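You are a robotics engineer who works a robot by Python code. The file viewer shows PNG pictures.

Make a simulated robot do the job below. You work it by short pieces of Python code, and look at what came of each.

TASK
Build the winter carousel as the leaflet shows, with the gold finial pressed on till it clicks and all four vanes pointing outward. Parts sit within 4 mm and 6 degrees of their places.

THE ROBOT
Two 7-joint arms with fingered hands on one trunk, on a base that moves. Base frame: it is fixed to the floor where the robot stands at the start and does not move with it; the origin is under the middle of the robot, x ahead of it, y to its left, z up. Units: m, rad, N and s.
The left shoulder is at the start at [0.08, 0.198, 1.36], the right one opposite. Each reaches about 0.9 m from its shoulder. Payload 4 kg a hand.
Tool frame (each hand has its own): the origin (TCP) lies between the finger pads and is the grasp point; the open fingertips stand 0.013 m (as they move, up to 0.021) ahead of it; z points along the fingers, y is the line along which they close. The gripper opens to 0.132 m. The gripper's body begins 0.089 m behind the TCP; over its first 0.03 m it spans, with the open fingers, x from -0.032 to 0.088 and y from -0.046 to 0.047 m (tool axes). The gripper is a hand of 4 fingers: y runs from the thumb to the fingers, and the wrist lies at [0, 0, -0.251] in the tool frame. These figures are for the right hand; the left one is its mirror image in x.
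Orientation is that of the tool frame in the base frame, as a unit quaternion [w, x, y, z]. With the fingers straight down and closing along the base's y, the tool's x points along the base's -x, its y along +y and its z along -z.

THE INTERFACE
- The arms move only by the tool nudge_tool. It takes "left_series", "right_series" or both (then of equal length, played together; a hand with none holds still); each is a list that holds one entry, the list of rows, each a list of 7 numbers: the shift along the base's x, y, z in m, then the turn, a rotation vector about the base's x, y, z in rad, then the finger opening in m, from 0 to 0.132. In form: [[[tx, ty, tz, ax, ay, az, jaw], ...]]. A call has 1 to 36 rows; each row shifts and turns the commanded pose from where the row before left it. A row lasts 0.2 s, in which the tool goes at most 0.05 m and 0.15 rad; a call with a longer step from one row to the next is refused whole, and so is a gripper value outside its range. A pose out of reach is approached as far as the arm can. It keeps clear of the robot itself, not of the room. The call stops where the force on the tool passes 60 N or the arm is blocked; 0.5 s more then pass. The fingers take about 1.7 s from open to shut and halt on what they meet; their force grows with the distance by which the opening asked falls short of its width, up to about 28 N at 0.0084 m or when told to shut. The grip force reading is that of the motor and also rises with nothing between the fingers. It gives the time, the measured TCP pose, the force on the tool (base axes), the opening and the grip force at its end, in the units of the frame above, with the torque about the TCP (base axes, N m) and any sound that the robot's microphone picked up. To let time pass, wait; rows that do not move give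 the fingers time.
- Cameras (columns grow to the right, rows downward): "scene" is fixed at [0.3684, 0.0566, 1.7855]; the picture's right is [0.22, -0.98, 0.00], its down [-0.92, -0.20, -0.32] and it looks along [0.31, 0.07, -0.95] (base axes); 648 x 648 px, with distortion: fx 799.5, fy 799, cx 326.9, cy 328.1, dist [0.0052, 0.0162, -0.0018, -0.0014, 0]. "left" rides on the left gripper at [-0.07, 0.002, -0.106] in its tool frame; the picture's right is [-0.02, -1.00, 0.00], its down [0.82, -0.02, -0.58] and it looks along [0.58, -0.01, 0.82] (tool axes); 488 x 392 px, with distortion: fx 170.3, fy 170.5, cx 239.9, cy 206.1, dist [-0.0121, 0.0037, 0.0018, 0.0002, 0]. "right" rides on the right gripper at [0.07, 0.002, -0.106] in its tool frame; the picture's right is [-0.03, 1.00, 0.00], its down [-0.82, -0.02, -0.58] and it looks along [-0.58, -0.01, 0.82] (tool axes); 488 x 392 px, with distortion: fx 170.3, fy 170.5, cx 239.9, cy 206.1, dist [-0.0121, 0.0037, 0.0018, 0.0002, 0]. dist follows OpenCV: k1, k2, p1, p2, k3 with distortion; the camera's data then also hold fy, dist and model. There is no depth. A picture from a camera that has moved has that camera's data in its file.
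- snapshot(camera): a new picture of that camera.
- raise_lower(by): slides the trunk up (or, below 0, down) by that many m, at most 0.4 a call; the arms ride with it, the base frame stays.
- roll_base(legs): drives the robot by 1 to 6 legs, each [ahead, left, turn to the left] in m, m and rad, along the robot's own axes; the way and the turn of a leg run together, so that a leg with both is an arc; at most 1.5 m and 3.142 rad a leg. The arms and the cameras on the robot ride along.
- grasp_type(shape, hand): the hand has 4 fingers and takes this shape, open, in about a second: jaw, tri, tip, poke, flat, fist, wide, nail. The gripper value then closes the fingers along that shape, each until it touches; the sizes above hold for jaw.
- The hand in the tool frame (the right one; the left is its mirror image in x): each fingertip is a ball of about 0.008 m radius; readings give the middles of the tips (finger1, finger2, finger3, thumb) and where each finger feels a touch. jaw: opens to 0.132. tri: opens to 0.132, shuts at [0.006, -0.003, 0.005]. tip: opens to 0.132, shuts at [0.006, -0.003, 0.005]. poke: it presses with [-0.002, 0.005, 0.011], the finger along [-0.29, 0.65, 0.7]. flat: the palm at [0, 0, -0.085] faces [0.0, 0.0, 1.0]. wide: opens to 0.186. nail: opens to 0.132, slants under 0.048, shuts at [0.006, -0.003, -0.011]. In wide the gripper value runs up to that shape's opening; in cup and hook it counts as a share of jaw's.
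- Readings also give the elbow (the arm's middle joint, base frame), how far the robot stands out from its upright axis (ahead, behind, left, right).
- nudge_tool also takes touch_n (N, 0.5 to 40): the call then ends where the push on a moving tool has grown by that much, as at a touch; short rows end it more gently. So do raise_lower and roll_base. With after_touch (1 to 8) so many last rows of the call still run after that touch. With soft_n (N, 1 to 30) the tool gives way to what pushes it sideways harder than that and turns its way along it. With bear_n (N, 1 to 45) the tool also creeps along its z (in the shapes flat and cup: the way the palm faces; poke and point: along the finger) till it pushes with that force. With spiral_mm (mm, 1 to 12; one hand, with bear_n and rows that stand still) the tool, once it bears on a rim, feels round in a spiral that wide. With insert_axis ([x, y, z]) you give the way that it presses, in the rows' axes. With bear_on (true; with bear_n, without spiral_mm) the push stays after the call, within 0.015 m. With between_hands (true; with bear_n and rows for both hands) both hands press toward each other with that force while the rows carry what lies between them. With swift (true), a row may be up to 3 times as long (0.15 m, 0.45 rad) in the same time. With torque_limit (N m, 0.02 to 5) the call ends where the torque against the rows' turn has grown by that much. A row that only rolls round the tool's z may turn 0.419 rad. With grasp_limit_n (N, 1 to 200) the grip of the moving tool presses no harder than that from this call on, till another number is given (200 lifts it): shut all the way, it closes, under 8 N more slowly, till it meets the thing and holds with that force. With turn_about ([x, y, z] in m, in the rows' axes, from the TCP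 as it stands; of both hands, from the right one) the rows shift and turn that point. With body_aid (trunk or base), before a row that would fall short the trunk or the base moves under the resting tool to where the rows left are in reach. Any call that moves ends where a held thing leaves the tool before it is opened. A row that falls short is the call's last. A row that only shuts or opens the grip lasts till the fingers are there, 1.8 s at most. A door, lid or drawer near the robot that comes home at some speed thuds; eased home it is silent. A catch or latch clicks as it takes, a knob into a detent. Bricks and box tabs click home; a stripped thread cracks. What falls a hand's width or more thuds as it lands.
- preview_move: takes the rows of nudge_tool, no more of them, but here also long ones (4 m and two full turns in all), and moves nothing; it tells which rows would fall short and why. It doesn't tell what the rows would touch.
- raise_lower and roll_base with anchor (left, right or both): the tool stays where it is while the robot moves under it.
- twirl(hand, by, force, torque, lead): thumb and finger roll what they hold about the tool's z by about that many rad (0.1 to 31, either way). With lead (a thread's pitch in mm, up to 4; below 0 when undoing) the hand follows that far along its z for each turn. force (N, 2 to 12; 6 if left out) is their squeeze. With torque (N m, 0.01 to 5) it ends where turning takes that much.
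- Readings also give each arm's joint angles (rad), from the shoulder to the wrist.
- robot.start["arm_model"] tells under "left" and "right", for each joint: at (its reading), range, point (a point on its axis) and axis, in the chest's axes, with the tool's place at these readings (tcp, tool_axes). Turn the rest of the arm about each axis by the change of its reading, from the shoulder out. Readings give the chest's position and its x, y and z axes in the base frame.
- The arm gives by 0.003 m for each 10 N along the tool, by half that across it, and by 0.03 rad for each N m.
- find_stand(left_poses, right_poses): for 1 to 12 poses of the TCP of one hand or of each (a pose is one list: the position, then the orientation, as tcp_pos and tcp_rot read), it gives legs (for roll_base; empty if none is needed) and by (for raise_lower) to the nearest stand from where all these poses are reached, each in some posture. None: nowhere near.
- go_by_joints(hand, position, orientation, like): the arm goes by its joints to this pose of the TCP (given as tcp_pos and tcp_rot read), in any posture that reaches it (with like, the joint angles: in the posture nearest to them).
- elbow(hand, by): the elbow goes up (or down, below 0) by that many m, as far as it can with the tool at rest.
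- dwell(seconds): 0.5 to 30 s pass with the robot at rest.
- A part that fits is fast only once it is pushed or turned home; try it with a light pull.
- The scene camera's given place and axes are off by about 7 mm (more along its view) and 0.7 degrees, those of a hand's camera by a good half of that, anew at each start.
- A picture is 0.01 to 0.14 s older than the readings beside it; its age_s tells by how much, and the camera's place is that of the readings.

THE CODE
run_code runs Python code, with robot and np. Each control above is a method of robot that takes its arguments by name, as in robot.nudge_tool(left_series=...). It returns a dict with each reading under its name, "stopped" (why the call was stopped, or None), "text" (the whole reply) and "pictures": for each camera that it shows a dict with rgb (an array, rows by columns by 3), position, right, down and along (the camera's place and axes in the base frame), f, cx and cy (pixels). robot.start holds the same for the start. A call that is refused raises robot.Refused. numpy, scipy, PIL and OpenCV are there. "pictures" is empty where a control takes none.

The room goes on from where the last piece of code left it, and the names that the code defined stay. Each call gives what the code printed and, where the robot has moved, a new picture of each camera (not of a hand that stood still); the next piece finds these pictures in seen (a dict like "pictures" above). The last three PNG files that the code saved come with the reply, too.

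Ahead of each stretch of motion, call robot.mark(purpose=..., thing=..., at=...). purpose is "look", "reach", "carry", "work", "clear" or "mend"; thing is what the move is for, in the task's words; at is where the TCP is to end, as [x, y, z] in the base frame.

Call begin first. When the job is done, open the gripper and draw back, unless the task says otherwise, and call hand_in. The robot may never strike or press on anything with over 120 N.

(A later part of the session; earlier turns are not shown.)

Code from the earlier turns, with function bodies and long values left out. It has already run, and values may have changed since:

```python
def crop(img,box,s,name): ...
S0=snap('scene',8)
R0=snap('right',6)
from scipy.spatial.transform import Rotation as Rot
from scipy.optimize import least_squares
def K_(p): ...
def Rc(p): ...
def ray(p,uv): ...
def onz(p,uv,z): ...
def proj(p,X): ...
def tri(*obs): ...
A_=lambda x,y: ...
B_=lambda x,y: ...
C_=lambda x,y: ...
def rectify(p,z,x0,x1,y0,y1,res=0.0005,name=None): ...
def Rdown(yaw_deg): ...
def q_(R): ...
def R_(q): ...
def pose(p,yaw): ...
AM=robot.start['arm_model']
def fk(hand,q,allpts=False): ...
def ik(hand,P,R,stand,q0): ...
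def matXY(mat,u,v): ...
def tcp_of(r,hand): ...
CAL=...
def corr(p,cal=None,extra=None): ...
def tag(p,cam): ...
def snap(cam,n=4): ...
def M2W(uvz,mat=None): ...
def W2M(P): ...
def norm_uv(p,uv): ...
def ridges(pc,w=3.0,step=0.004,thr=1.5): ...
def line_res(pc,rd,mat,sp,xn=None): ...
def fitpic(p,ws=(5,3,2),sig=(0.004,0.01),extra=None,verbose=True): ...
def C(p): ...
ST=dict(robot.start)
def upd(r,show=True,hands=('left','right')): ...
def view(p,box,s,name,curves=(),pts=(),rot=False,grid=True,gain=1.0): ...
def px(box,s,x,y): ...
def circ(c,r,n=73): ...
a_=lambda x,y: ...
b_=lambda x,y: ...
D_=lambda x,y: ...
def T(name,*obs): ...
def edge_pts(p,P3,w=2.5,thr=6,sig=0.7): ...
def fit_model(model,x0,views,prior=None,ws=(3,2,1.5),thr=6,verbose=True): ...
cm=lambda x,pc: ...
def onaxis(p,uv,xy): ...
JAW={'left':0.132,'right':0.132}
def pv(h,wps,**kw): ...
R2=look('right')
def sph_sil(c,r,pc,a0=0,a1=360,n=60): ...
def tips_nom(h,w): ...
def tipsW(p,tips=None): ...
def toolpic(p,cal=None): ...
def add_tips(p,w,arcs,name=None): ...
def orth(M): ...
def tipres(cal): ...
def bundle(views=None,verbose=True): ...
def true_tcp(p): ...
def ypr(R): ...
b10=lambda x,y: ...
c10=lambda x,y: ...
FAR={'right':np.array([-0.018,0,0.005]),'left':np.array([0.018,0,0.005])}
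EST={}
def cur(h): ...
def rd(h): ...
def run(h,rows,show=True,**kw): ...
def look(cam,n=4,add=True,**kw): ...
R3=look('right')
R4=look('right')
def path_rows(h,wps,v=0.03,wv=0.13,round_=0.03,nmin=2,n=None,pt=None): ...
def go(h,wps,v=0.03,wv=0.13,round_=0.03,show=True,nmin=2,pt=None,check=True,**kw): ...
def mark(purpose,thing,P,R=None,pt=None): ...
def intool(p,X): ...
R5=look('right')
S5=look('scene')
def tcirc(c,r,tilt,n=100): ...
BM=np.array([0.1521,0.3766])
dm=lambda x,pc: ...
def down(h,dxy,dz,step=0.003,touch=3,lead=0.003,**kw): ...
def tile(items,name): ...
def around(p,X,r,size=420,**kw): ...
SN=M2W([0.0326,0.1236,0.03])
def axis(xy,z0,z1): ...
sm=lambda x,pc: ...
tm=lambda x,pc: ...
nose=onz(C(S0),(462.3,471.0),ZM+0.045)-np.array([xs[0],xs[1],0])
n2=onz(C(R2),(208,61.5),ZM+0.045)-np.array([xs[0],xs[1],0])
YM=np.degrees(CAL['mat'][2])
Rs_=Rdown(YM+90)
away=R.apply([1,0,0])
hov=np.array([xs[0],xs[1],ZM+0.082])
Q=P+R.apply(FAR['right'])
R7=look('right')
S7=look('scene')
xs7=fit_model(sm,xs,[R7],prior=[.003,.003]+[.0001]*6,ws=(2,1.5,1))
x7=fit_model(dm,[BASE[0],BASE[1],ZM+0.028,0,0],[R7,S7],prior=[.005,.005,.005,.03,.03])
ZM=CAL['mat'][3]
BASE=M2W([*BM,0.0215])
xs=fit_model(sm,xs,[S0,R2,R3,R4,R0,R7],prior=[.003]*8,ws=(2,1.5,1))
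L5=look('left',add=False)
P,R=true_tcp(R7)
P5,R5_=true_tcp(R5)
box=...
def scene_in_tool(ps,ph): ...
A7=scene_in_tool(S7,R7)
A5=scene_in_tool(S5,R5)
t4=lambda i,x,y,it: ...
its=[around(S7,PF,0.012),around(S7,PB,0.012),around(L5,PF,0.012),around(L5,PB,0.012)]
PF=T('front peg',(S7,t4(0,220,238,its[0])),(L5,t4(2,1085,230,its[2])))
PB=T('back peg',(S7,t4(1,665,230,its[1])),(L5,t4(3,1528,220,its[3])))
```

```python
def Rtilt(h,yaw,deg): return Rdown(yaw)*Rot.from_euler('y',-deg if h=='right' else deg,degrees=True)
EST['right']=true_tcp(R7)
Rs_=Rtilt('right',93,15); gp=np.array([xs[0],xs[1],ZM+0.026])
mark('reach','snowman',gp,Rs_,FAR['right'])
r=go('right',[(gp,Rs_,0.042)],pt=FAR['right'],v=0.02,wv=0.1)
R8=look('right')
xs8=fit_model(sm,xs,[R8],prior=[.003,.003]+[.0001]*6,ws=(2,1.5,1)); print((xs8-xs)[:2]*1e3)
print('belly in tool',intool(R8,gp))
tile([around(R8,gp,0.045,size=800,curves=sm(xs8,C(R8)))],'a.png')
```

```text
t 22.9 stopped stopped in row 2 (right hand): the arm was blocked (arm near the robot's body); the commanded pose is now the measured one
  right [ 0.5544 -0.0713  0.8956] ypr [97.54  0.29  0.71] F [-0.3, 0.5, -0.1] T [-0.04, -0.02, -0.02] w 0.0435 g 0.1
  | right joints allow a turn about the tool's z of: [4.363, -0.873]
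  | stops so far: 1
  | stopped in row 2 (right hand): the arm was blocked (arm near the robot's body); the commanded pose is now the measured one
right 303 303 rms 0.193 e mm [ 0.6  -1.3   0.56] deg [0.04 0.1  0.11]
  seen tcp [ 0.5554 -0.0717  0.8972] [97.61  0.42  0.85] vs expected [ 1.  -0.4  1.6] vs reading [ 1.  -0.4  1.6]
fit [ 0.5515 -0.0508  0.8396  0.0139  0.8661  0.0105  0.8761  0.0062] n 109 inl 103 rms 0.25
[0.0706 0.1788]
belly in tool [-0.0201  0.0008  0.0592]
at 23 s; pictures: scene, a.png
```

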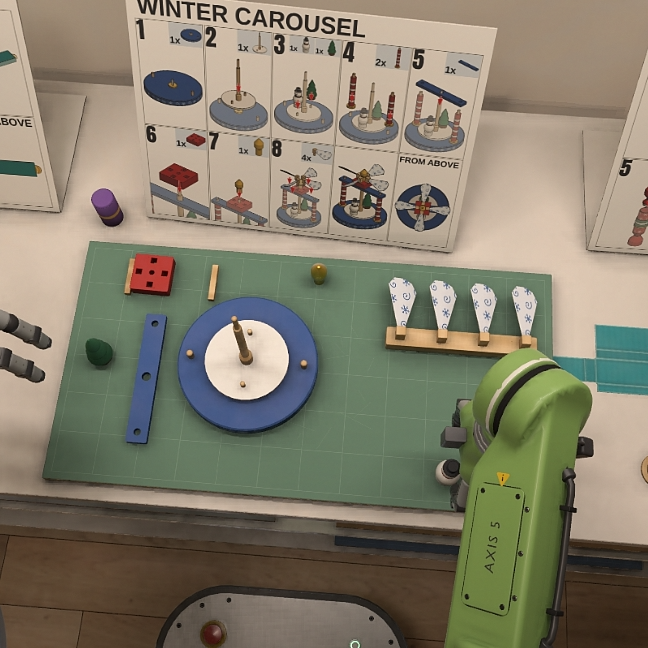

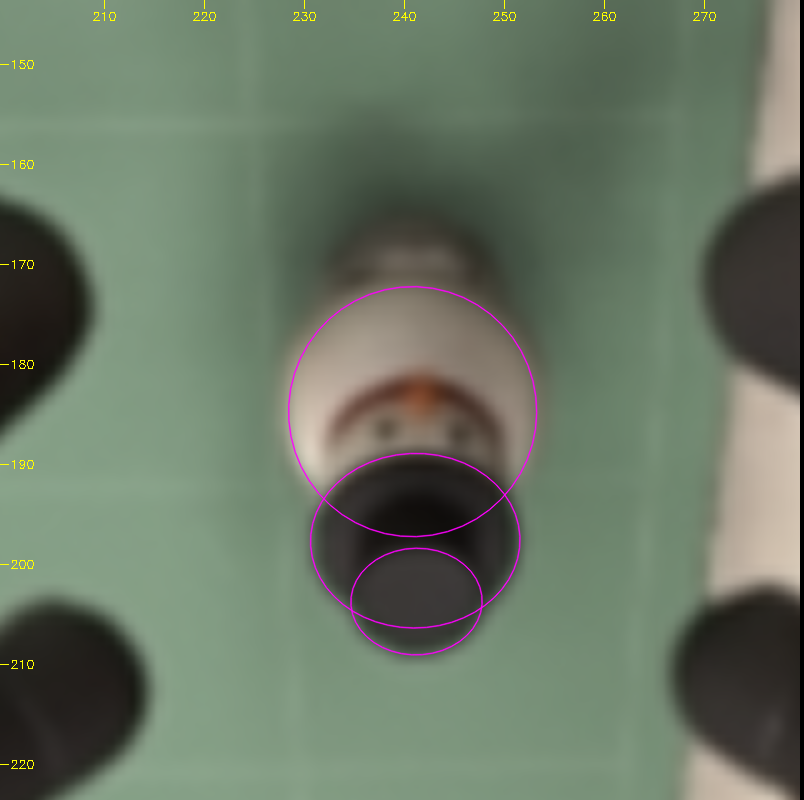

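```python
print(r['text'])
q=np.array(ST['right_joint angles']); print(fk('right',q,True))
```

```text
time: 22.9
left_tcp_pos: [0.5439, 0.4792, 0.9872]
left_tcp_rot: [-0.001, -0.064, 0.998, 0.001]
left_ft_force: [-0.4, 0.6, 0.5]
left_wrist_torque: [0.02, 0.0, -0.02]
left_width: 0.1318
left_gripper_force: 0.0
left_shape: jaw
left_fingertips: [[-0.0183, 0.0743, 0.0047], [0.0185, 0.0742, 0.0053], [0.018, -0.0738, 0.0056], [-0.0178, -0.0736, 0.0052]]
left_joint angles: [0.351, -0.581, 1.52, 1.04, 1.072, -2.611, 2.292]
left_elbow: [0.2825, 0.3415, 1.1494]
right_tcp_pos: [0.5544, -0.0713, 0.8956]
right_tcp_rot: [-0.003, 0.752, -0.659, -0.006]
right_ft_force: [-0.3, 0.5, -0.1]
right_wrist_torque: [-0.04, -0.02, -0.02]
right_width: 0.0435
right_gripper_force: 0.1
right_shape: tri
right_fingertips: [[0.0173, 0.0303, 0.0057], [-0.0181, 0.03, 0.0041], [-0.0183, -0.0301, 0.0055], [0.0184, -0.0302, 0.0055]]
right_joint angles: [0.115, -0.955, 1.435, 1.26, 2.4, 2.168, -0.873]
right_elbow: [0.2486, -0.0802, 1.1333]
right joints allow a turn about the tool's z of: [4.363, -0.873]
trunk travel left (down, up): [-0.771, 0.069]
robot x, y, heading: [0.1704, 0.1052, 0.13]
stands out: [0.513, 0.275, 0.404, 0.322]
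chest position: [0.172, 0.1066, 1.3617]
chest axes: [[0.9918, 0.1276, -0.0011], [-0.1276, 0.9918, -0.0003], [0.001, 0.0004, 1.0]]
stops so far: 1
stopped in row 2 (right hand): the arm was blocked (arm near the robot's body); the commanded pose is now the measured one
(array([ 0.3562, -0.2259, -0.4643]), array([[ 0.0037, -1.    , -0.0002],
       [-0.9999, -0.0037,  0.0159],
       [-0.0159,  0.0002, -0.9999]]), array([[ 0.0785, -0.1981,  0.1002],
       [ 0.0786, -0.1981,  0.0001],
       [-0.0575, -0.1823, -0.097 ],
       [ 0.0514, -0.1947, -0.2292],
       [ 0.153 , -0.2065, -0.2482],
       [ 0.3562, -0.23  , -0.2131],
       [ 0.3562, -0.2288, -0.2831]]))
at 23 s; pictures: none, as the robot has not moved
```

```python
def stand_now():
    c=ST['chest position']; a=ST['chest axes'][0]; return (c[0],c[1],np.arctan2(a[1],a[0]),c[2])
def family(hand,P,R,q0,j2s):
    x,y,h,z=stand_now(); Rz=Rot.from_euler('z',h).as_matrix(); Pc=Rz.T@(np.array(P)-[x,y,z]); Rt=Rz.T@R.as_matrix(); rg=np.array(AM[hand]['range'])
    for j3 in j2s:
        def f(q):
            p,r=fk(hand,q); return np.r_[(p-Pc)*100,Rot.from_matrix(r@Rt.T).as_rotvec()*20,(q[2]-j3)*10]
        s=least_squares(f,np.clip(q0,rg[:,0]+1e-3,rg[:,1]-1e-3),bounds=(rg[:,0],rg[:,1])); pts=fk(hand,s.x,True)[2]
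        print(s.x.round(2),'err',np.linalg.norm(s.fun).round(3),'j3 at',pts[2].round(3),'elbow',pts[3].round(3),'j5',pts[4].round(3))
family('right',*cur('right'),q,[1.65,1.43,1.2,0.9,0.6,0.3,0.0])
print()
family('right',gp-Rs_.apply(FAR['right']),Rs_,q,[1.65,1.43,1.2,0.9,0.6,0.3,0.0])
```

```text
[ 0.11 -1.07  1.65  1.07  2.48  2.04 -0.8 ] err 0.0 j3 at [-0.068 -0.181 -0.081] elbow [ 0.054 -0.195 -0.201] j5 [ 0.153 -0.206 -0.229]
[ 0.11 -0.94  1.43  1.25  2.39  2.18 -0.88] err 0.0 j3 at [-0.056 -0.183 -0.099] elbow [ 0.054 -0.195 -0.23 ] j5 [ 0.156 -0.207 -0.249]
[ 0.11 -0.8   1.2   1.43  2.3   2.33 -0.98] err 0.0 j3 at [-0.041 -0.184 -0.117] elbow [ 0.057 -0.195 -0.258] j5 [ 0.16  -0.207 -0.267]
[ 0.11 -0.62  0.9   1.65  2.15  2.53 -1.12] err 0.0 j3 at [-0.018 -0.187 -0.137] elbow [ 0.063 -0.196 -0.288] j5 [ 0.166 -0.208 -0.287]
[ 0.11 -0.44  0.6   1.85  1.98  2.73 -1.28] err 0.0 j3 at [ 0.008 -0.19  -0.152] elbow [ 0.07  -0.197 -0.312] j5 [ 0.173 -0.209 -0.302]
[ 0.11 -0.28  0.31  2.04  1.86  2.86 -1.41] err 0.304 j3 at [ 0.032 -0.193 -0.161] elbow [ 0.072 -0.197 -0.328] j5 [ 0.174 -0.209 -0.313]
[ 0.11 -0.14  0.01  2.22  1.86  2.86 -1.41] err 0.826 j3 at [ 0.055 -0.195 -0.166] elbow [ 0.069 -0.197 -0.337] j5 [ 0.171 -0.208 -0.32 ]

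[ 0.32 -1.    1.65  0.78  2.83  1.81 -0.84] err 0.0 j3 at [-0.056 -0.153 -0.09 ] elbow [ 0.068 -0.194 -0.202] j5 [ 0.155 -0.223 -0.252]
[ 0.32 -0.91  1.43  1.    2.76  1.94 -0.88] err 0.0 j3 at [-0.047 -0.156 -0.103] elbow [ 0.062 -0.192 -0.231] j5 [ 0.153 -0.223 -0.271]
[ 0.32 -0.8   1.2   1.21  2.7   2.06 -0.92] err 0.0 j3 at [-0.035 -0.16  -0.118] elbow [ 0.059 -0.191 -0.258] j5 [ 0.153 -0.223 -0.289]
[ 0.32 -0.64  0.9   1.45  2.62  2.21 -0.99] err 0.0 j3 at [-0.016 -0.166 -0.135] elbow [ 0.059 -0.191 -0.288] j5 [ 0.155 -0.223 -0.31 ]
[ 0.32 -0.47  0.6   1.66  2.54  2.34 -1.05] err 0.0 j3 at [ 0.006 -0.174 -0.149] elbow [ 0.06  -0.192 -0.311] j5 [ 0.158 -0.224 -0.325]
[ 0.32 -0.31  0.3   1.86  2.47  2.44 -1.1 ] err 0.0 j3 at [ 0.03  -0.182 -0.16 ] elbow [ 0.062 -0.192 -0.328] j5 [ 0.16  -0.225 -0.336]
[ 0.32 -0.16  0.    2.03  2.43  2.5  -1.14] err 0.0 j3 at [ 0.054 -0.19  -0.166] elbow [ 0.063 -0.193 -0.337] j5 [ 0.162 -0.226 -0.342]
at 23 s; pictures: none, as the robot has not moved
```

```python
mark('mend','snowman',cur('right')[0])
r=upd(robot.elbow(hand='right',by=-0.07),hands=('right',)); print(r['right_joint angles'])
R8=look('right')
mark('reach','snowman',gp,Rs_,FAR['right'])
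r=go('right',[(gp,Rs_,0.042)],pt=FAR['right'],v=0.02,wv=0.1); print(r['right_joint angles'])
R8=look('right')
xs8=fit_model(sm,xs,[R8],prior=[.003,.003]+[.0001]*6,ws=(2,1.5,1)); print((xs8-xs)[:2]*1e3)
print('belly in tool',intool(R8,gp))
tile([around(R8,gp,0.045,size=800,curves=sm(xs8,C(R8)))],'a.png')
```

```text
t 24.0 stopped None
  right [ 0.5545 -0.0715  0.8956] ypr [97.54  0.29  0.71] F [0.6, 0.0, 0.4] T [0.0, -0.01, 0.0] w 0.0435 g 0.1
  | stops so far: 1
[0.115, -0.941, 1.41, 1.288, 2.381, 2.197, -0.892]
right 299 299 rms 0.206 e mm [ 0.46 -1.14  0.53] deg [0.02 0.06 0.11]
  seen tcp [ 0.5555 -0.0718  0.8971] [97.61  0.37  0.82] vs expected [ 0.1 -0.1 -0.1] vs reading [ 1.  -0.3  1.5]
t 25.4 stopped stopped in row 2 (right hand): the arm was blocked (arm near the robot's body); the commanded pose is now the measured one
  right [ 0.5537 -0.0725  0.8934] ypr [97.37  0.49  1.35] F [-1.2, -0.5, 0.0] T [0.0, 0.0, 0.03] w 0.0418 g 0.1
  | right joints allow a turn about the tool's z of: [4.363, -0.175]
  | the right upper arm leant on something, up to 31 N
  | stops so far: 2
  | stopped in row 2 (right hand): the arm was blocked (arm near the robot's body); the commanded pose is now the measured one
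[0.122, -0.932, 1.401, 1.283, 2.391, 2.196, -0.892]
right 312 312 rms 0.213 e mm [ 0.39 -1.6   0.16] deg [0.   0.22 0.05]
  seen tcp [ 0.5553 -0.0716  0.8945] [97.28  0.68  1.37] vs expected [1.6 0.9 1.1] vs reading [1.6 0.9 1.1]
fit [ 0.5516 -0.051   0.8396  0.0143  0.866   0.0105  0.8763  0.0062] n 105 inl 97 rms 0.22
[0.1206 0.0617]
belly in tool [-0.0195  0.0007  0.0568]
at 25 s; pictures: scene, a.png
```

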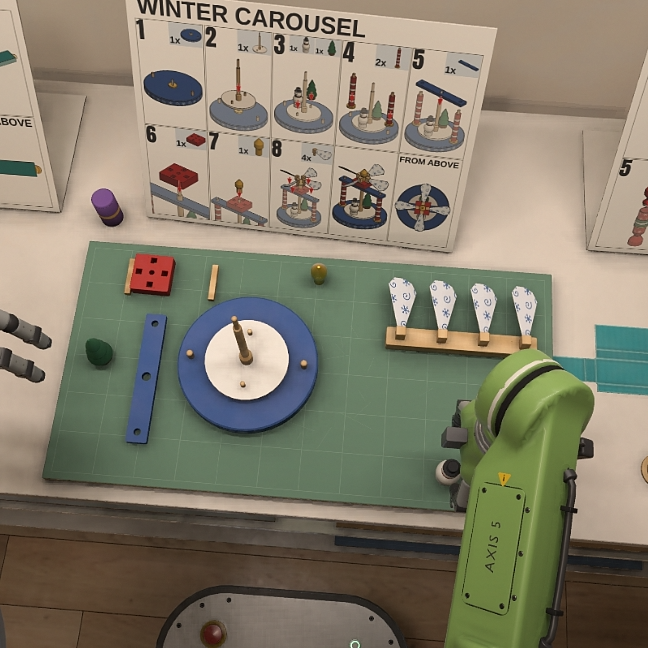

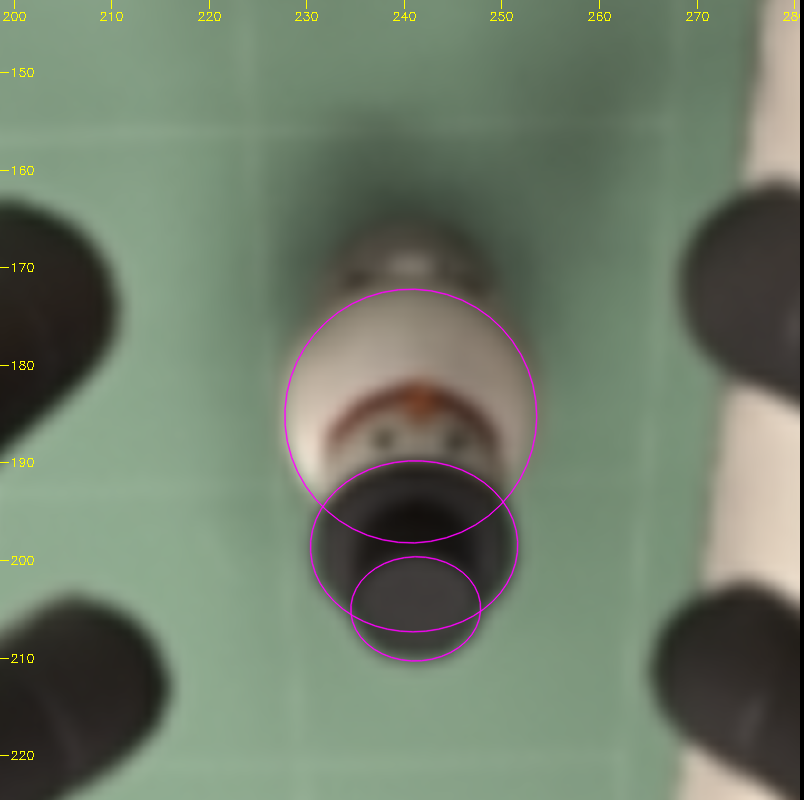

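```python
def iksolve(hand,P,R,stand,q0,j3):
    x,y,h,z=stand; Rz=Rot.from_euler('z',h).as_matrix(); Pc=Rz.T@(np.array(P)-[x,y,z]); Rt=Rz.T@R.as_matrix(); rg=np.array(AM[hand]['range'])
    def f(q):
        p,r=fk(hand,q); return np.r_[(p-Pc)*100,Rot.from_matrix(r@Rt.T).as_rotvec()*20,(q[2]-j3)*0.05]
    s=least_squares(f,np.clip(q0,rg[:,0]+1e-3,rg[:,1]-1e-3),bounds=(rg[:,0],rg[:,1]),max_nfev=80)
    return s.x,np.linalg.norm(s.fun[:6]),fk(hand,s.x,True)[2][2]
q=np.array(ST['right_joint angles']); st=stand_now(); print(st,ST['right_ft_force'])
KP={'snow':(gp-Rs_.apply(FAR['right']),Rs_),'snowplace':(np.array([0.587,0.21,0.87]),Rtilt('right',7,15)),'post2':([0.607,-0.14,0.90],Rdown(97)),'post2up':([0.607,-0.14,0.97],Rdown(97)),'post1':([0.654,-0.1,0.90],Rdown(97)),
 'vane4':([0.735,-0.115,0.85],Rdown(7)),'postL':([0.63,0.27,0.93],Rdown(-70)),'postLup':([0.63,0.27,1.02],Rdown(-70))}
for s in (st,(st[0]-0.04,st[1]-0.03,st[2]-0.08,st[3])):
    print(np.array(s))
    for k,(P,R) in KP.items():
        for j3 in (1.3,0.8):
            q0=q.copy(); q0[6]=np.clip(q[6]-np.radians(ypr(R)[0]-97),-2.9,2.9)
            qq,e,p3=iksolve('right',P,R,s,q0,j3); print(' ',k,qq.round(2),round(e,2),p3.round(3))
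```

```text
(0.1726, 0.107, np.float64(0.12795210133430532), 1.3583) [-1.2, -0.5, 0.0]
[0.1726 0.107  0.128  1.3583]
  snow [ 0.32 -0.85  1.3   1.14  2.72  2.03 -0.91] 0.0 [-0.041 -0.158 -0.111]
  snow [ 0.32 -0.58  0.8   1.53  2.58  2.28 -1.02] 0.0 [-0.009 -0.169 -0.14 ]
  snowplace [-0.72 -0.49  1.3   0.85  2.42  1.77  1.75] 0.0 [ 0.019 -0.251 -0.148]
  snowplace [-0.72 -0.27  0.8   1.3   2.31  2.    1.61] 0.0 [ 0.045 -0.228 -0.162]
  post2 [ 0.31 -0.64  1.3   1.15  2.31  2.28 -1.13] 0.0 [-0.017 -0.167 -0.135]
  post2 [ 0.31 -0.37  0.8   1.55  2.07  2.6  -1.37] 0.0 [ 0.021 -0.179 -0.156]
  post2up [ 0.31 -0.57  1.3   1.31  1.92  2.78 -1.52] 0.0 [-0.008 -0.17  -0.141]
  post2up [ 0.31 -0.54  1.24  1.36  1.84  2.86 -1.6 ] 0.0 [-0.003 -0.172 -0.144]
  post1 [ 0.18 -0.47  1.3   0.95  2.34  2.23 -0.97] 0.0 [ 0.004 -0.184 -0.15 ]
  post1 [ 0.18 -0.23  0.8   1.38  2.13  2.54 -1.19] 0.0 [ 0.04  -0.191 -0.163]
  vane4 [ 0.21 -0.06  1.3   0.21  2.6   1.76  0.83] 0.0 [ 0.069 -0.196 -0.168]
  vane4 [0.21 0.03 0.8  0.85 2.44 2.07 0.67] 0.0 [ 0.084 -0.199 -0.168]
  postL [-0.65  0.12  1.3   0.21  2.49  1.99  2.92] 0.0 [ 0.094 -0.186 -0.167]
  postL [-0.65  0.2   0.8   0.85  2.27  2.34  2.7 ] 0.0 [ 0.105 -0.178 -0.165]
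  postLup [-0.65  0.15  1.3   0.44  2.21  2.43  2.64] 0.0 [ 0.099 -0.182 -0.166]
  postLup [-0.65  0.26  0.88  0.92  1.85  2.86  2.27] 0.0 [ 0.113 -0.172 -0.162]
[0.1326 0.077  0.048  1.3583]
  snow [ 0.1  -0.64  1.3   0.93  2.76  1.97 -0.74] 0.0 [-0.022 -0.188 -0.134]
  snow [ 0.1  -0.41  0.8   1.36  2.62  2.21 -0.84] 0.0 [ 0.011 -0.191 -0.154]
  snowplace [-0.77 -0.19  1.3   0.46  2.48  1.63  1.79] 0.0 [ 0.056 -0.22  -0.165]
  snowplace [-0.77 -0.05  0.8   1.    2.37  1.88  1.65] 0.0 [ 0.073 -0.204 -0.168]
  post2 [ 0.11 -0.43  1.3   0.91  2.35  2.22 -0.97] 0.0 [ 0.009 -0.19  -0.152]
  post2 [ 0.11 -0.21  0.8   1.35  2.14  2.52 -1.18] 0.0 [ 0.044 -0.194 -0.164]
  post2up [ 0.11 -0.38  1.3   1.07  2.04  2.64 -1.28] 0.0 [ 0.017 -0.191 -0.156]
  post2up [ 0.11 -0.28  1.11  1.24  1.84  2.86 -1.48] 0.0 [ 0.032 -0.193 -0.161]
  post1 [ 0.01 -0.23  1.3   0.63  2.42  2.11 -0.81] 0.0 [ 0.04  -0.198 -0.163]
  post1 [ 0.01 -0.05  0.8   1.13  2.23  2.41 -1.  ] 0.0 [ 0.07  -0.198 -0.168]
  vane4 [0.04 0.3  1.04 0.03 2.65 1.65 0.96] 0.0 [ 0.129 -0.2   -0.16 ]
  vane4 [0.04 0.28 0.8  0.46 2.55 1.86 0.86] 0.0 [ 0.124 -0.2   -0.161]
  postL [-0.71  0.57  0.9   0.03  2.57  1.82  2.98] 0.0 [ 0.147 -0.139 -0.141]
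  postL [-0.71  0.54  0.8   0.26  2.51  1.94  2.92] 0.0 [ 0.144 -0.142 -0.144]
  postLup [-0.71  0.58  1.08  0.03  2.43  2.09  2.84] 0.0 [ 0.149 -0.138 -0.14 ]
  postLup [-0.71  0.56  0.8   0.51  2.25  2.38  2.65] 0.0 [ 0.146 -0.14  -0.142]
at 25 s; pictures: none, as the robot has not moved
```

```python
def post(h):
    q=np.array(ST[h+'_joint angles']); print('  q',q,'upper-arm end',fk(h,q,True)[2][2].round(3))
mark('mend','snowman',cur('right')[0])
r=upd(robot.roll_base(legs=[[-0.035,-0.015,-0.08]],anchor='right')); EST.clear(); post('right'); print(r['chest position'],r['robot x, y, heading'])
if not r['stopped'] and 'leant' not in r['text']:
    r=upd(robot.elbow(hand='right',by=-0.05),hands=('right',)); post('right')
R8=look('right')
```

```text
t 26.7 stopped None
  left [0.5387 0.4285 0.987 ] ypr [ 2.75  0.   -0.  ] F [-0.5, 0.8, -0.7] T [0.0, 0.01, 0.01] w 0.1318 g 0.1
  right [ 0.5535 -0.0717  0.8932] ypr [97.21  0.56  1.1 ] F [-1.4, -0.6, 1.1] T [0.0, -0.01, 0.02] w 0.0416 g 0.0
  | stops so far: 2
  q [-0.038 -0.698  1.363  1.105  2.372  2.224 -0.826] upper-arm end [-0.029 -0.202 -0.129]
[0.1385, 0.0887, 1.359] [0.1405, 0.0886, 0.05]
t 27.6 stopped None
  right [ 0.5548 -0.0706  0.8938] ypr [97.21  0.49  1.35] F [-0.4, 0.1, 0.1] T [-0.03, 0.02, -0.01] w 0.0416 g 0.1
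  | stops so far: 2
  q [-0.037 -0.689  1.34   1.14   2.354  2.255 -0.846] upper-arm end [-0.028 -0.202 -0.13 ]
right 312 312 rms 0.197 e mm [ 1.29  0.03 -0.45] deg [-0.09  0.02  0.05]
  seen tcp [ 0.5557 -0.0705  0.8948] [97.16  0.63  1.29] vs expected [0.9 0.1 1. ] vs reading [0.9 0.1 1. ]
at 28 s; pictures: scene, left
```

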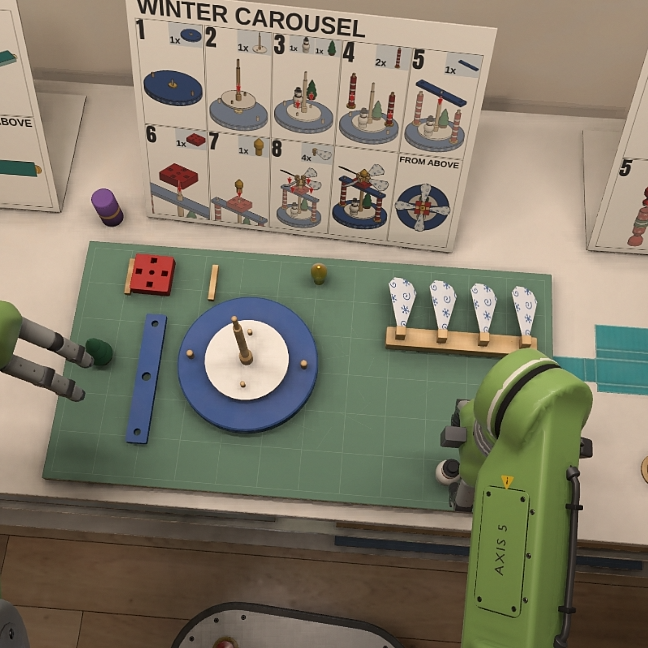

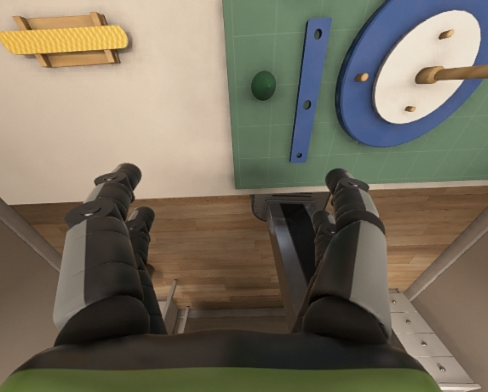

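```python
def predict(h,P,R,j3=None):
    q=np.array(ST[h+'_joint angles']); q0=q.copy(); dy=(R*cur(h)[1].inv()).as_rotvec()[2]
    q0[6]=np.clip(q[6]+(-dy if h=='right' else dy),-2.9,2.9)
    qq,e,p3=iksolve(h,P,R,stand_now(),q0,q[2] if j3 is None else j3); print('  predicted',qq.round(2),'err',round(e,2),'upper-arm end',p3.round(3)); return qq,e,p3
Rs_=Rtilt('right',93,11)
qq,e,p3=predict('right',gp-Rs_.apply(FAR['right']),Rs_)
assert abs(p3[1])>0.184 and p3[0]>-0.035
mark('reach','snowman',gp,Rs_,FAR['right'])
r=go('right',[(gp,Rs_,0.042)],pt=FAR['right'],v=0.02,wv=0.1); post('right')
R8=look('right')
xs8=fit_model(sm,xs,[R8],prior=[.003,.003]+[.0001]*6,ws=(2,1.5,1)); print((xs8-xs)[:2]*1e3)
print('belly in tool',intool(R8,gp))
tile([around(R8,gp,0.045,size=800,curves=sm(xs8,C(R8)))],'a.png')
```

```text
predicted [ 0.09 -0.7   1.34  0.96  2.68  1.98 -0.73] err 0.0 upper-arm end [-0.029 -0.188 -0.129]
t 29.1 stopped None
  right [ 0.551  -0.0688  0.8378] ypr [92.79  0.6  11.03] F [-0.8, 0.4, -0.1] T [-0.06, 0.0, 0.02] w 0.0416 g 0.0
  | right joints allow a turn about the tool's z of: [3.84, -2.269]
  | stops so far: 2
  q [ 0.087 -0.614  1.14   1.145  2.63   2.079 -0.773] upper-arm end [-0.018 -0.19  -0.137]
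right 212 212 rms 0.157 e mm [ 0.27 -0.04 -0.91] deg [0.08 0.1  0.07]
  seen tcp [ 0.5522 -0.0692  0.8389] [92.88  0.67 11.07] vs expected [-0.3  0.4 -0.8] vs reading [ 1.2 -0.4  1.1]
fit [ 0.5514 -0.0538  0.8396  0.0144  0.8673  0.0104  0.8775  0.0061] n 117 inl 105 rms 0.26
[-0.0962 -2.752 ]
belly in tool [-0.0177 -0.0002  0.0041]
at 29 s; pictures: scene, right, a.png
```

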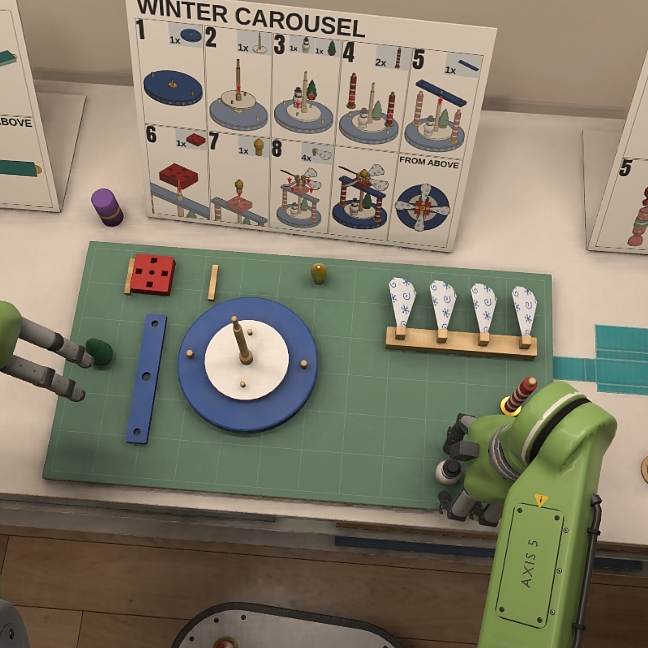

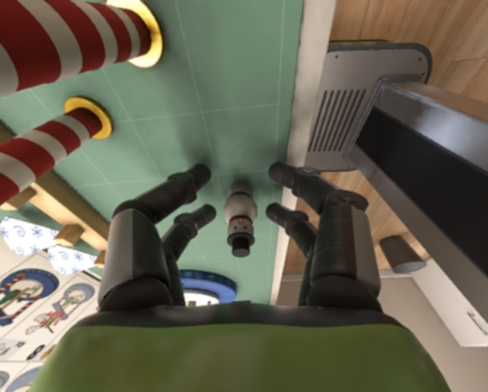

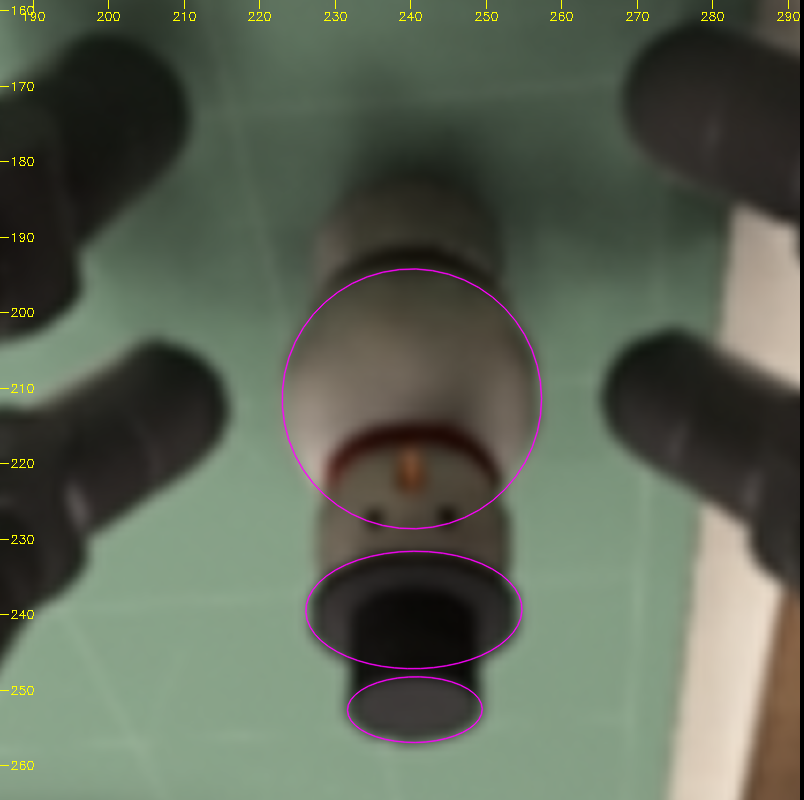

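```python
xs=fit_model(sm,xs,[S0,R2,R3,R4,R0,R7,R8],prior=[.003]*8,ws=(3,2,1.5,1)); print(W2M(xs[:3]),xs[4]-ZM,xs[6]-ZM)
mark('reach','snowman',cur('right')[0])
r=run('right',[[0,0,0,0,0,0,0.023]],grasp_limit_n=15); print(r['right_fingertips'])
R9=look('right')
def fit_shift(model,x0,views,idx,prior=0.003,**kw):
    x0=np.array(x0,float)
    def full(y): x=x0.copy(); x[idx]=y; return x
    return full(fit_model(lambda y,pc:model(full(y),pc),x0[idx],views,prior=np.ones(len(idx))*prior,**kw))
S9=look('scene')
xs9=fit_shift(sm,xs,[R9,S9],[0,1],ws=(2,1.5,1)); print((xs9-xs)[:2]*1e3)
tile([around(R9,gp,0.045,size=700,curves=sm(xs9,C(R9))+[circ([xs9[0],xs9[1],ZM],0.0115)],gain=1.5),around(S9,gp,0.045,size=700,curves=sm(xs9,C(S9)))],'a.png')
```

```text
fit [ 0.5514 -0.0511  0.8389  0.0144  0.866   0.0105  0.8762  0.0061] n 664 inl 571 rms 0.3
[0.0317 0.1233 0.0266] 0.053658361467157634 0.06391799300882506
t 31.1 stopped None
  right [ 0.5511 -0.0686  0.8379] ypr [92.79  0.6  11.03] F [-0.1, -0.9, 1.5] T [0.04, 0.01, 0.03] w 0.0228 g 0.0
  | left_mean force: [0.12, 0.12, -0.05]
  | right_mean force: [-0.07, -0.07, 0.5]
  | right_touch: [-, [-0.0162, 0.0149, 0.005], [-0.0156, -0.0153, 0.0063], -]
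  | right joints allow a turn about the tool's z of: [3.84, -2.269]
  | stops so far: 2
[[0.0182, 0.0198, 0.0054], [-0.0178, 0.0208, 0.0052], [-0.0183, -0.0202, 0.0063], [0.0184, -0.0188, 0.006]]
right 209 209 rms 0.148 e mm [ 0.42 -0.23 -1.72] deg [0.18 0.13 0.09]
  seen tcp [ 0.5524 -0.069   0.8383] [92.92  0.64 11.18] vs expected [ 0.2  0.2 -0.6] vs reading [ 1.3 -0.4  0.4]
fit [ 0.5515 -0.0521] n 207 inl 186 rms 0.3
[ 0.085  -1.0217]
at 31 s; pictures: scene, right, a.png
```

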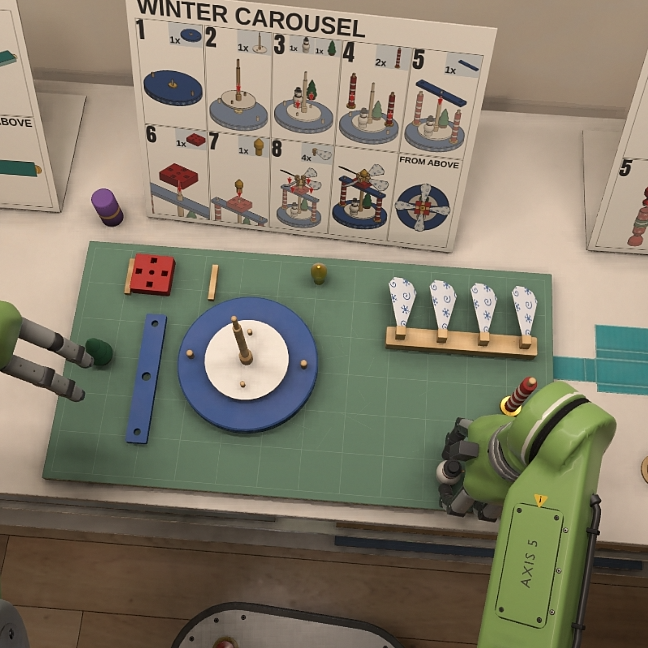

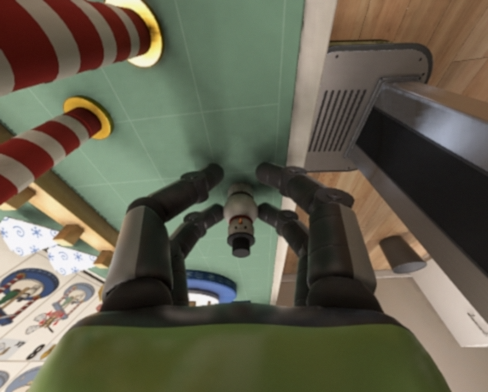

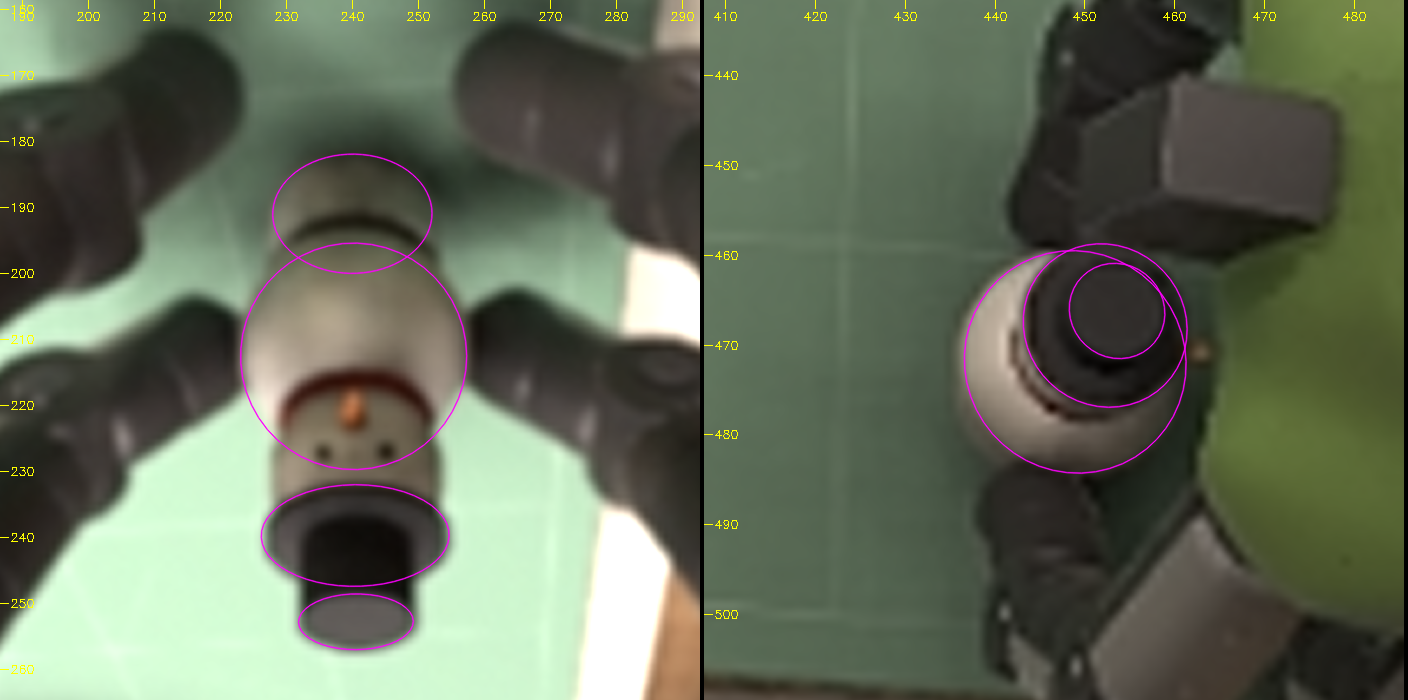

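```python
r=run('right',[[0,0,0,0,0,0,0.012]],grasp_limit_n=12); print(r['right_fingertips'])
R10=look('right'); S10=look('scene')
for p in (R8,R9,R10,S0,S9,S10):
    x=fit_shift(sm,xs,[p],[0,1],ws=(2,1.5,1),verbose=False); print(p['cam'],((x-xs)[:2]*1e3).round(2))
```

```text
t 36.4 stopped None
  right [ 0.5515 -0.0683  0.8369] ypr [92.79  0.6  11.03] F [-1.1, 0.6, 0.4] T [0.01, -0.02, 0.01] w 0.0174 g 11.9
  | left_mean force: [-0.04, 0.0, 0.0]
  | right_mean force: [0.15, 0.24, 0.57]
  | right_touch: [-, [-0.0168, 0.0135, 0.0051], [-0.0173, -0.014, 0.0055], -]
  | right joints allow a turn about the tool's z of: [3.84, -2.269]
  | stops so far: 2
[[0.0182, 0.0059, 0.0002], [-0.0182, 0.019, 0.0052], [-0.0174, -0.0187, 0.0049], [0.018, -0.0084, 0.0004]]
right 215 215 rms 0.153 e mm [ 0.4  -0.25 -1.83] deg [0.2  0.12 0.09]
  seen tcp [ 0.5523 -0.0691  0.8376] [92.93  0.65 11.14] vs expected [-0.  -0.1 -0.7] vs reading [ 0.8 -0.8  0.7]
right [-0.21 -0.41]
right [-0.13 -1.14]
right [-0.02 -2.16]
scene [ 0.29 -0.1 ]
scene [ 0.36 -0.98]
scene [ 0.37 -1.68]
at 36 s; pictures: scene, right
```

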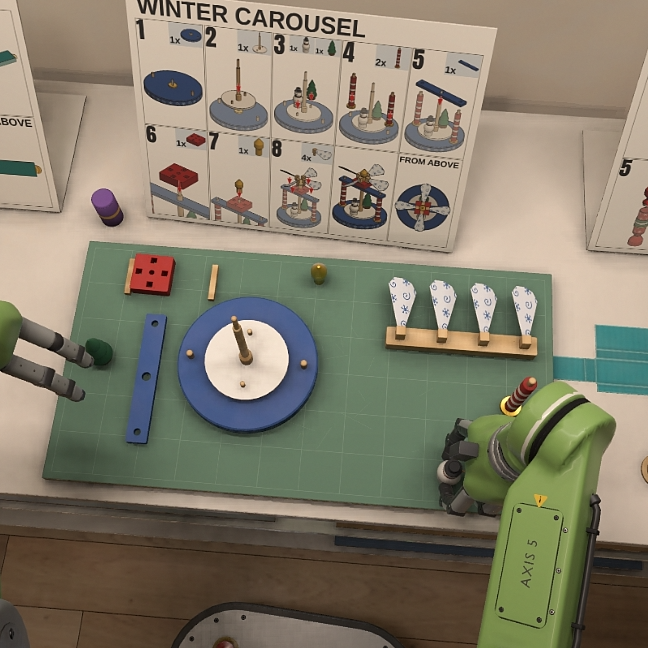

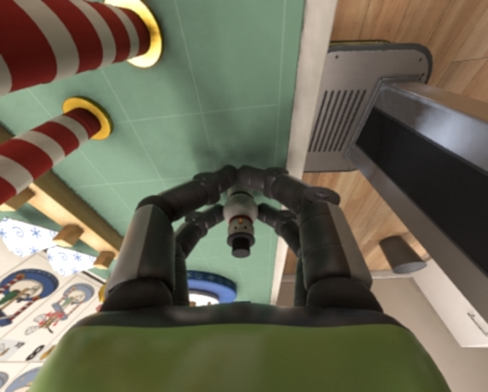

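```python
foot=np.array([xs[0],xs[1]-0.0017,ZM]); ptS=intool(R10,foot); print(ptS)
Rp=Rot.from_euler('z',YM-92.9,degrees=True)*cur('right')[1]
tgt=np.array([PF[0],PF[1],ZM+0.042])
predict('right',tgt-Rp.apply(ptS),Rp)
mark('carry','snowman onto the front peg',tgt,Rp,ptS)
r=go('right',[(foot+[0,0.004,0.05],cur('right')[1]),(tgt+[-0.012,-0.02,0.014],Rp),(tgt,Rp)],pt=ptS,v=0.028,round_=0.025); post('right')
R11=look('right'); L6=look('left'); S11=look('scene')
fp=cur('right')[0]+cur('right')[1].apply(ptS); print(fp,PF)
def smodel(x,pc):
    Rt=Rot.from_rotvec([x[3],x[4],0]); o=np.array(x[:3]); f=lambda z:o+Rt.apply([0,0,z])
    return [sph_sil(f(0.026),0.0147,pc,n=50),tcirc(f(0.0537),0.0105,x[3:5],50),tcirc(f(0.0639),0.0061,x[3:5],40),tcirc(o,0.0115,x[3:5],50)]
x0=np.r_[fp,0,0]
tile([around(p,fp+[0,0,0.02],0.055,size=700,curves=smodel(x0,C(p)),pts=[PF],gain=1.2) for p in (R11,L6)],'a.png')
```

```text
[-0.0111  0.      0.028 ]
  predicted [-0.73 -0.16  1.14  0.72  2.44  1.86  1.62] err 0.0 upper-arm end [ 0.058 -0.216 -0.166]
t 40.9 stopped None
  right [0.5877 0.2094 0.8792] ypr [  7.73 -10.84   1.31] F [0.5, 0.3, -0.5] T [-0.01, -0.01, 0.0] w 0.0174 g 11.9
  | right_touch: [-, [-0.0167, 0.0142, 0.0047], [-0.0162, -0.0144, 0.0053], -]
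  | right joints allow a turn about the tool's z of: [1.571, -4.712]
  | stops so far: 2
  q [-0.728 -0.037  0.763  1.1    2.334  2.058  1.501] upper-arm end [ 0.074 -0.202 -0.168]
right 462 462 rms 0.147 e mm [-0.83 -0.26  0.25] deg [-0.02 -0.07 -0.04]
  seen tcp [0.5866 0.209  0.881 ] [  7.7  -10.84   1.4 ] vs expected [-2.3 -0.5  1.3] vs reading [-1.1 -0.4  1.8]
left 210 210 rms 0.196 e mm [-0.2  -1.17  0.69] deg [ 0.02 -0.09 -0.  ]
  seen tcp [0.5382 0.4307 0.9878] [2.86 0.01 0.03] vs expected [-1.9 -0.8  0. ] vs reading [-1.9 -0.8  0. ]
[0.6026 0.2111 0.8556] [0.605  0.2116 0.8489]
at 41 s; pictures: scene, right, a.png
```

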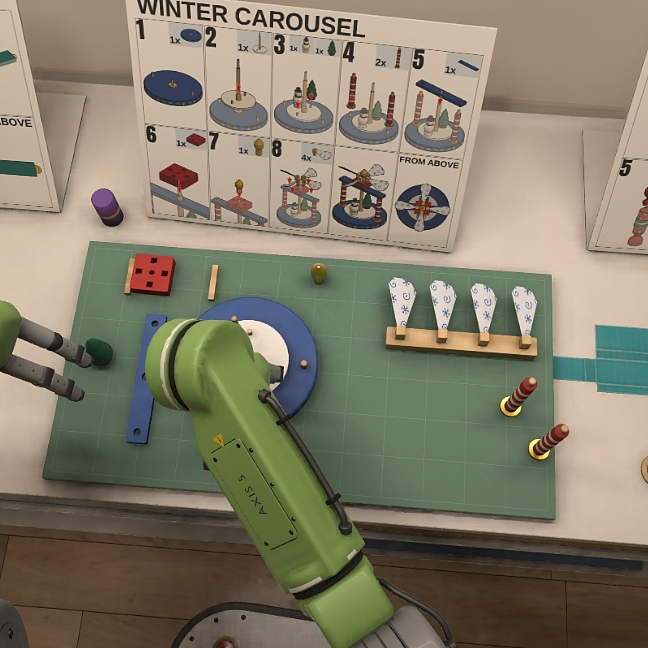

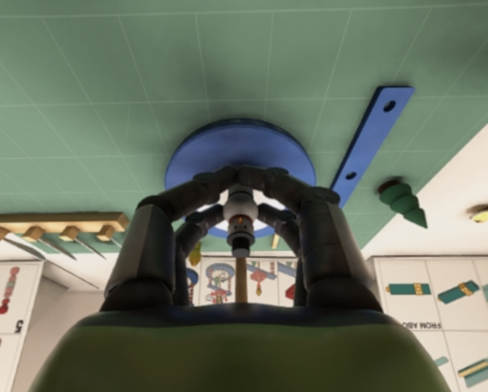

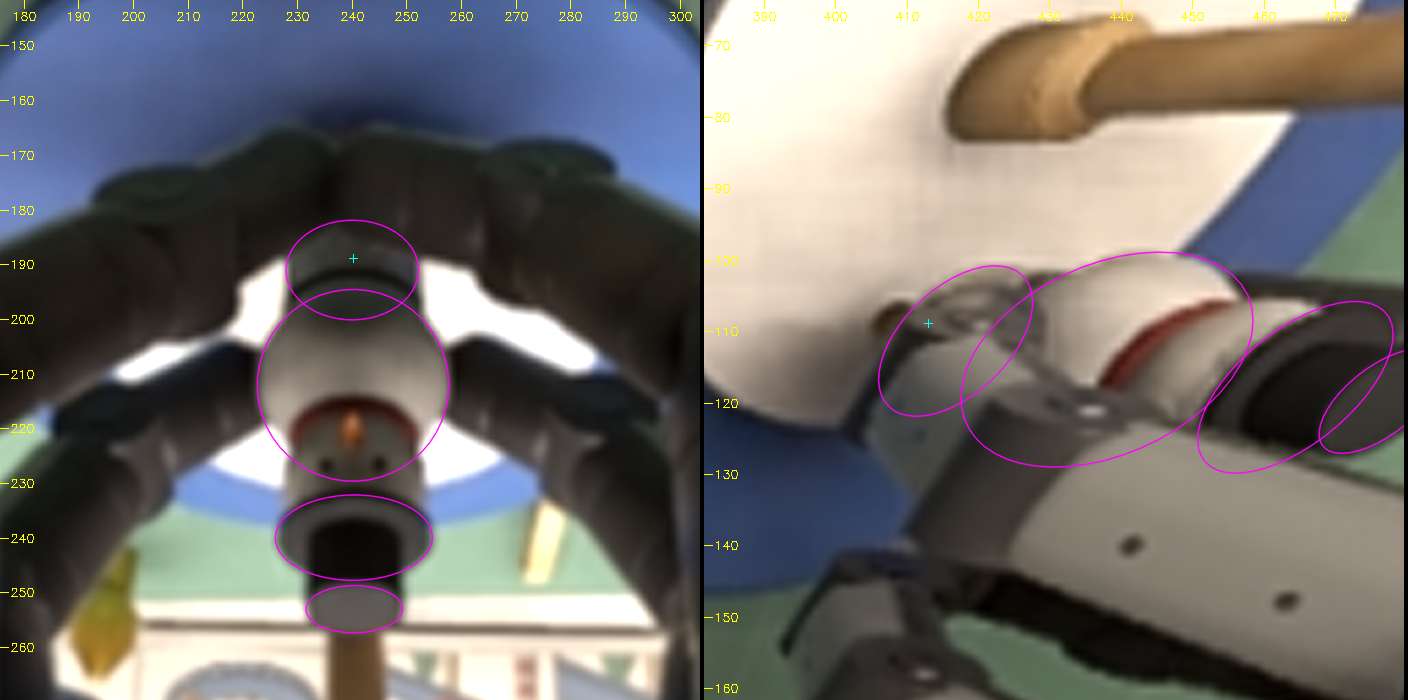

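```python
x11=fit_model(smodel,x0,[R11,L6],prior=[.001,.001,.001,.02,.02],ws=(1.5,1)); print((x11[:3]-fp)*1e3,np.degrees(x11[3:]))
e=PF[:2]-0.5*(x11[:2]+fp[:2]); ptS=intool(R11,0.5*(x11[:3]+fp)); print(e)
mark('carry','snowman onto the front peg',cur('right')[0]+[e[0],e[1],-0.0155])
j=JAW['right']
r=run('right',[[e[0]*.6,e[1]*.6,-0.002,0,0,0,j],[e[0]*.4,e[1]*.4,-0.0025,0,0,0,j]])
R12=look('right')
fp=cur('right')[0]+cur('right')[1].apply(ptS); print((fp-PF)*1e3)
```

```text
fit [ 0.603   0.2111  0.8558 -0.0002 -0.0175] n 204 inl 164 rms 0.32
[0.3908 0.0622 0.2913] [-0.0142 -1.0042]
[0.0022 0.0005]
t 41.6 stopped None
  right [0.5908 0.2092 0.8759] ypr [  7.73 -10.84   1.31] F [-0.1, -0.6, -0.8] T [-0.01, 0.0, 0.02] w 0.0174 g 12.0
  | right_touch: [-, [-0.0164, 0.0143, 0.005], [-0.0168, -0.0135, 0.0053], -]
  | right joints allow a turn about the tool's z of: [1.571, -4.712]
  | stops so far: 2
right 406 406 rms 0.167 e mm [-1.07 -0.54  0.32] deg [ 0.02  0.03 -0.11]
  seen tcp [0.5889 0.2098 0.8771] [  7.65 -10.76   1.38] vs expected [0.1 0.3 0.6] vs reading [-1.9  0.6  1.2]
[0.0927 0.3072 2.931 ]
at 42 s; pictures: scene, right
```

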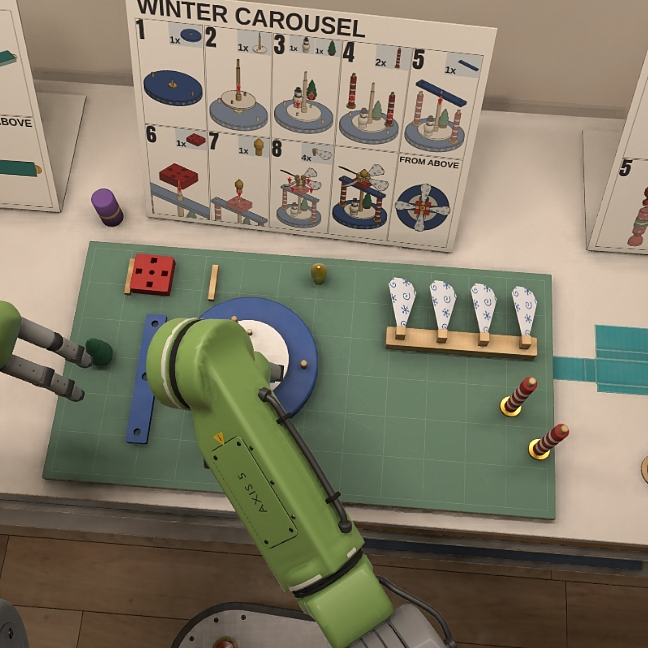

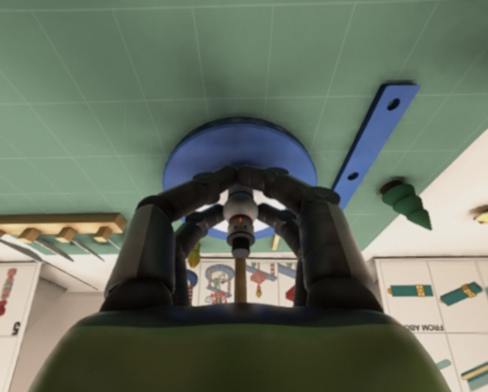

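```python
r=down('right',(-0.0001,-0.0003),0.0145,step=0.002,touch=2.5,lead=0.002)
R13=look('right'); L7=look('left',add=False)
fp=cur('right')[0]+cur('right')[1].apply(ptS); print((fp-PF)*1e3,'foot height',(fp[2]-ZM)*1e3)
x13=fit_model(smodel,np.r_[fp,0,0],[R13,L7],prior=[.001,.001,.001,.02,.02],ws=(1.5,1)); print((x13[:3]-fp)*1e3,np.degrees(x13[3:]))
tile([around(p,fp+[0,0,0.02],0.055,size=700,curves=smodel(x13,C(p)),pts=[PB],gain=1.2) for p in (R13,L7)],'a.png')
```

```text
t 44.2 stopped stopped in row 9 (right hand): the force on the tool changed by as much as was asked; the commanded pose now lies on the row's line, as far along as the tool got
  right [0.589  0.2093 0.8633] ypr [  7.74 -10.83   1.43] F [0.2, -0.6, 0.3] T [0.0, -0.02, 0.02] w 0.0178 g 11.8
  | right_touch: [-, [-0.0169, 0.0137, 0.0053], [-0.0171, -0.0143, 0.0051], -]
  | right joints allow a turn about the tool's z of: [1.396, -4.712]
  | stops so far: 2
  | stopped in row 9 (right hand): the force on the tool changed by as much as was asked; the commanded pose now lies on the row's line, as far along as the tool got
  went down 12.6 of 14.5
right 361 361 rms 0.151 e mm [-1.09  0.66  0.21] deg [-0.02 -0.06 -0.09]
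  seen tcp [0.5888 0.2101 0.8649] [  7.67 -10.83   1.41] vs expected [-0.2  0.8  1.6] vs reading [-0.2  0.8  1.6]
left 202 202 rms 0.197 e mm [-0.19 -0.95  0.7 ] deg [-0.03 -0.06 -0.01]
  seen tcp [0.5381 0.4308 0.9878] [ 2.85  0.03 -0.  ] vs expected [-0.   0.1  0. ] vs reading [-2.1 -0.7  0. ]
[ 0.0227  0.5853 -9.2344] foot height 27.336819833029825
fit [ 0.6055  0.2126  0.8397  0.0123 -0.0295] n 188 inl 159 rms 0.29
[0.3947 0.3592 0.1007] [ 0.7053 -1.6926]
at 45 s; pictures: scene, right, a.png
```

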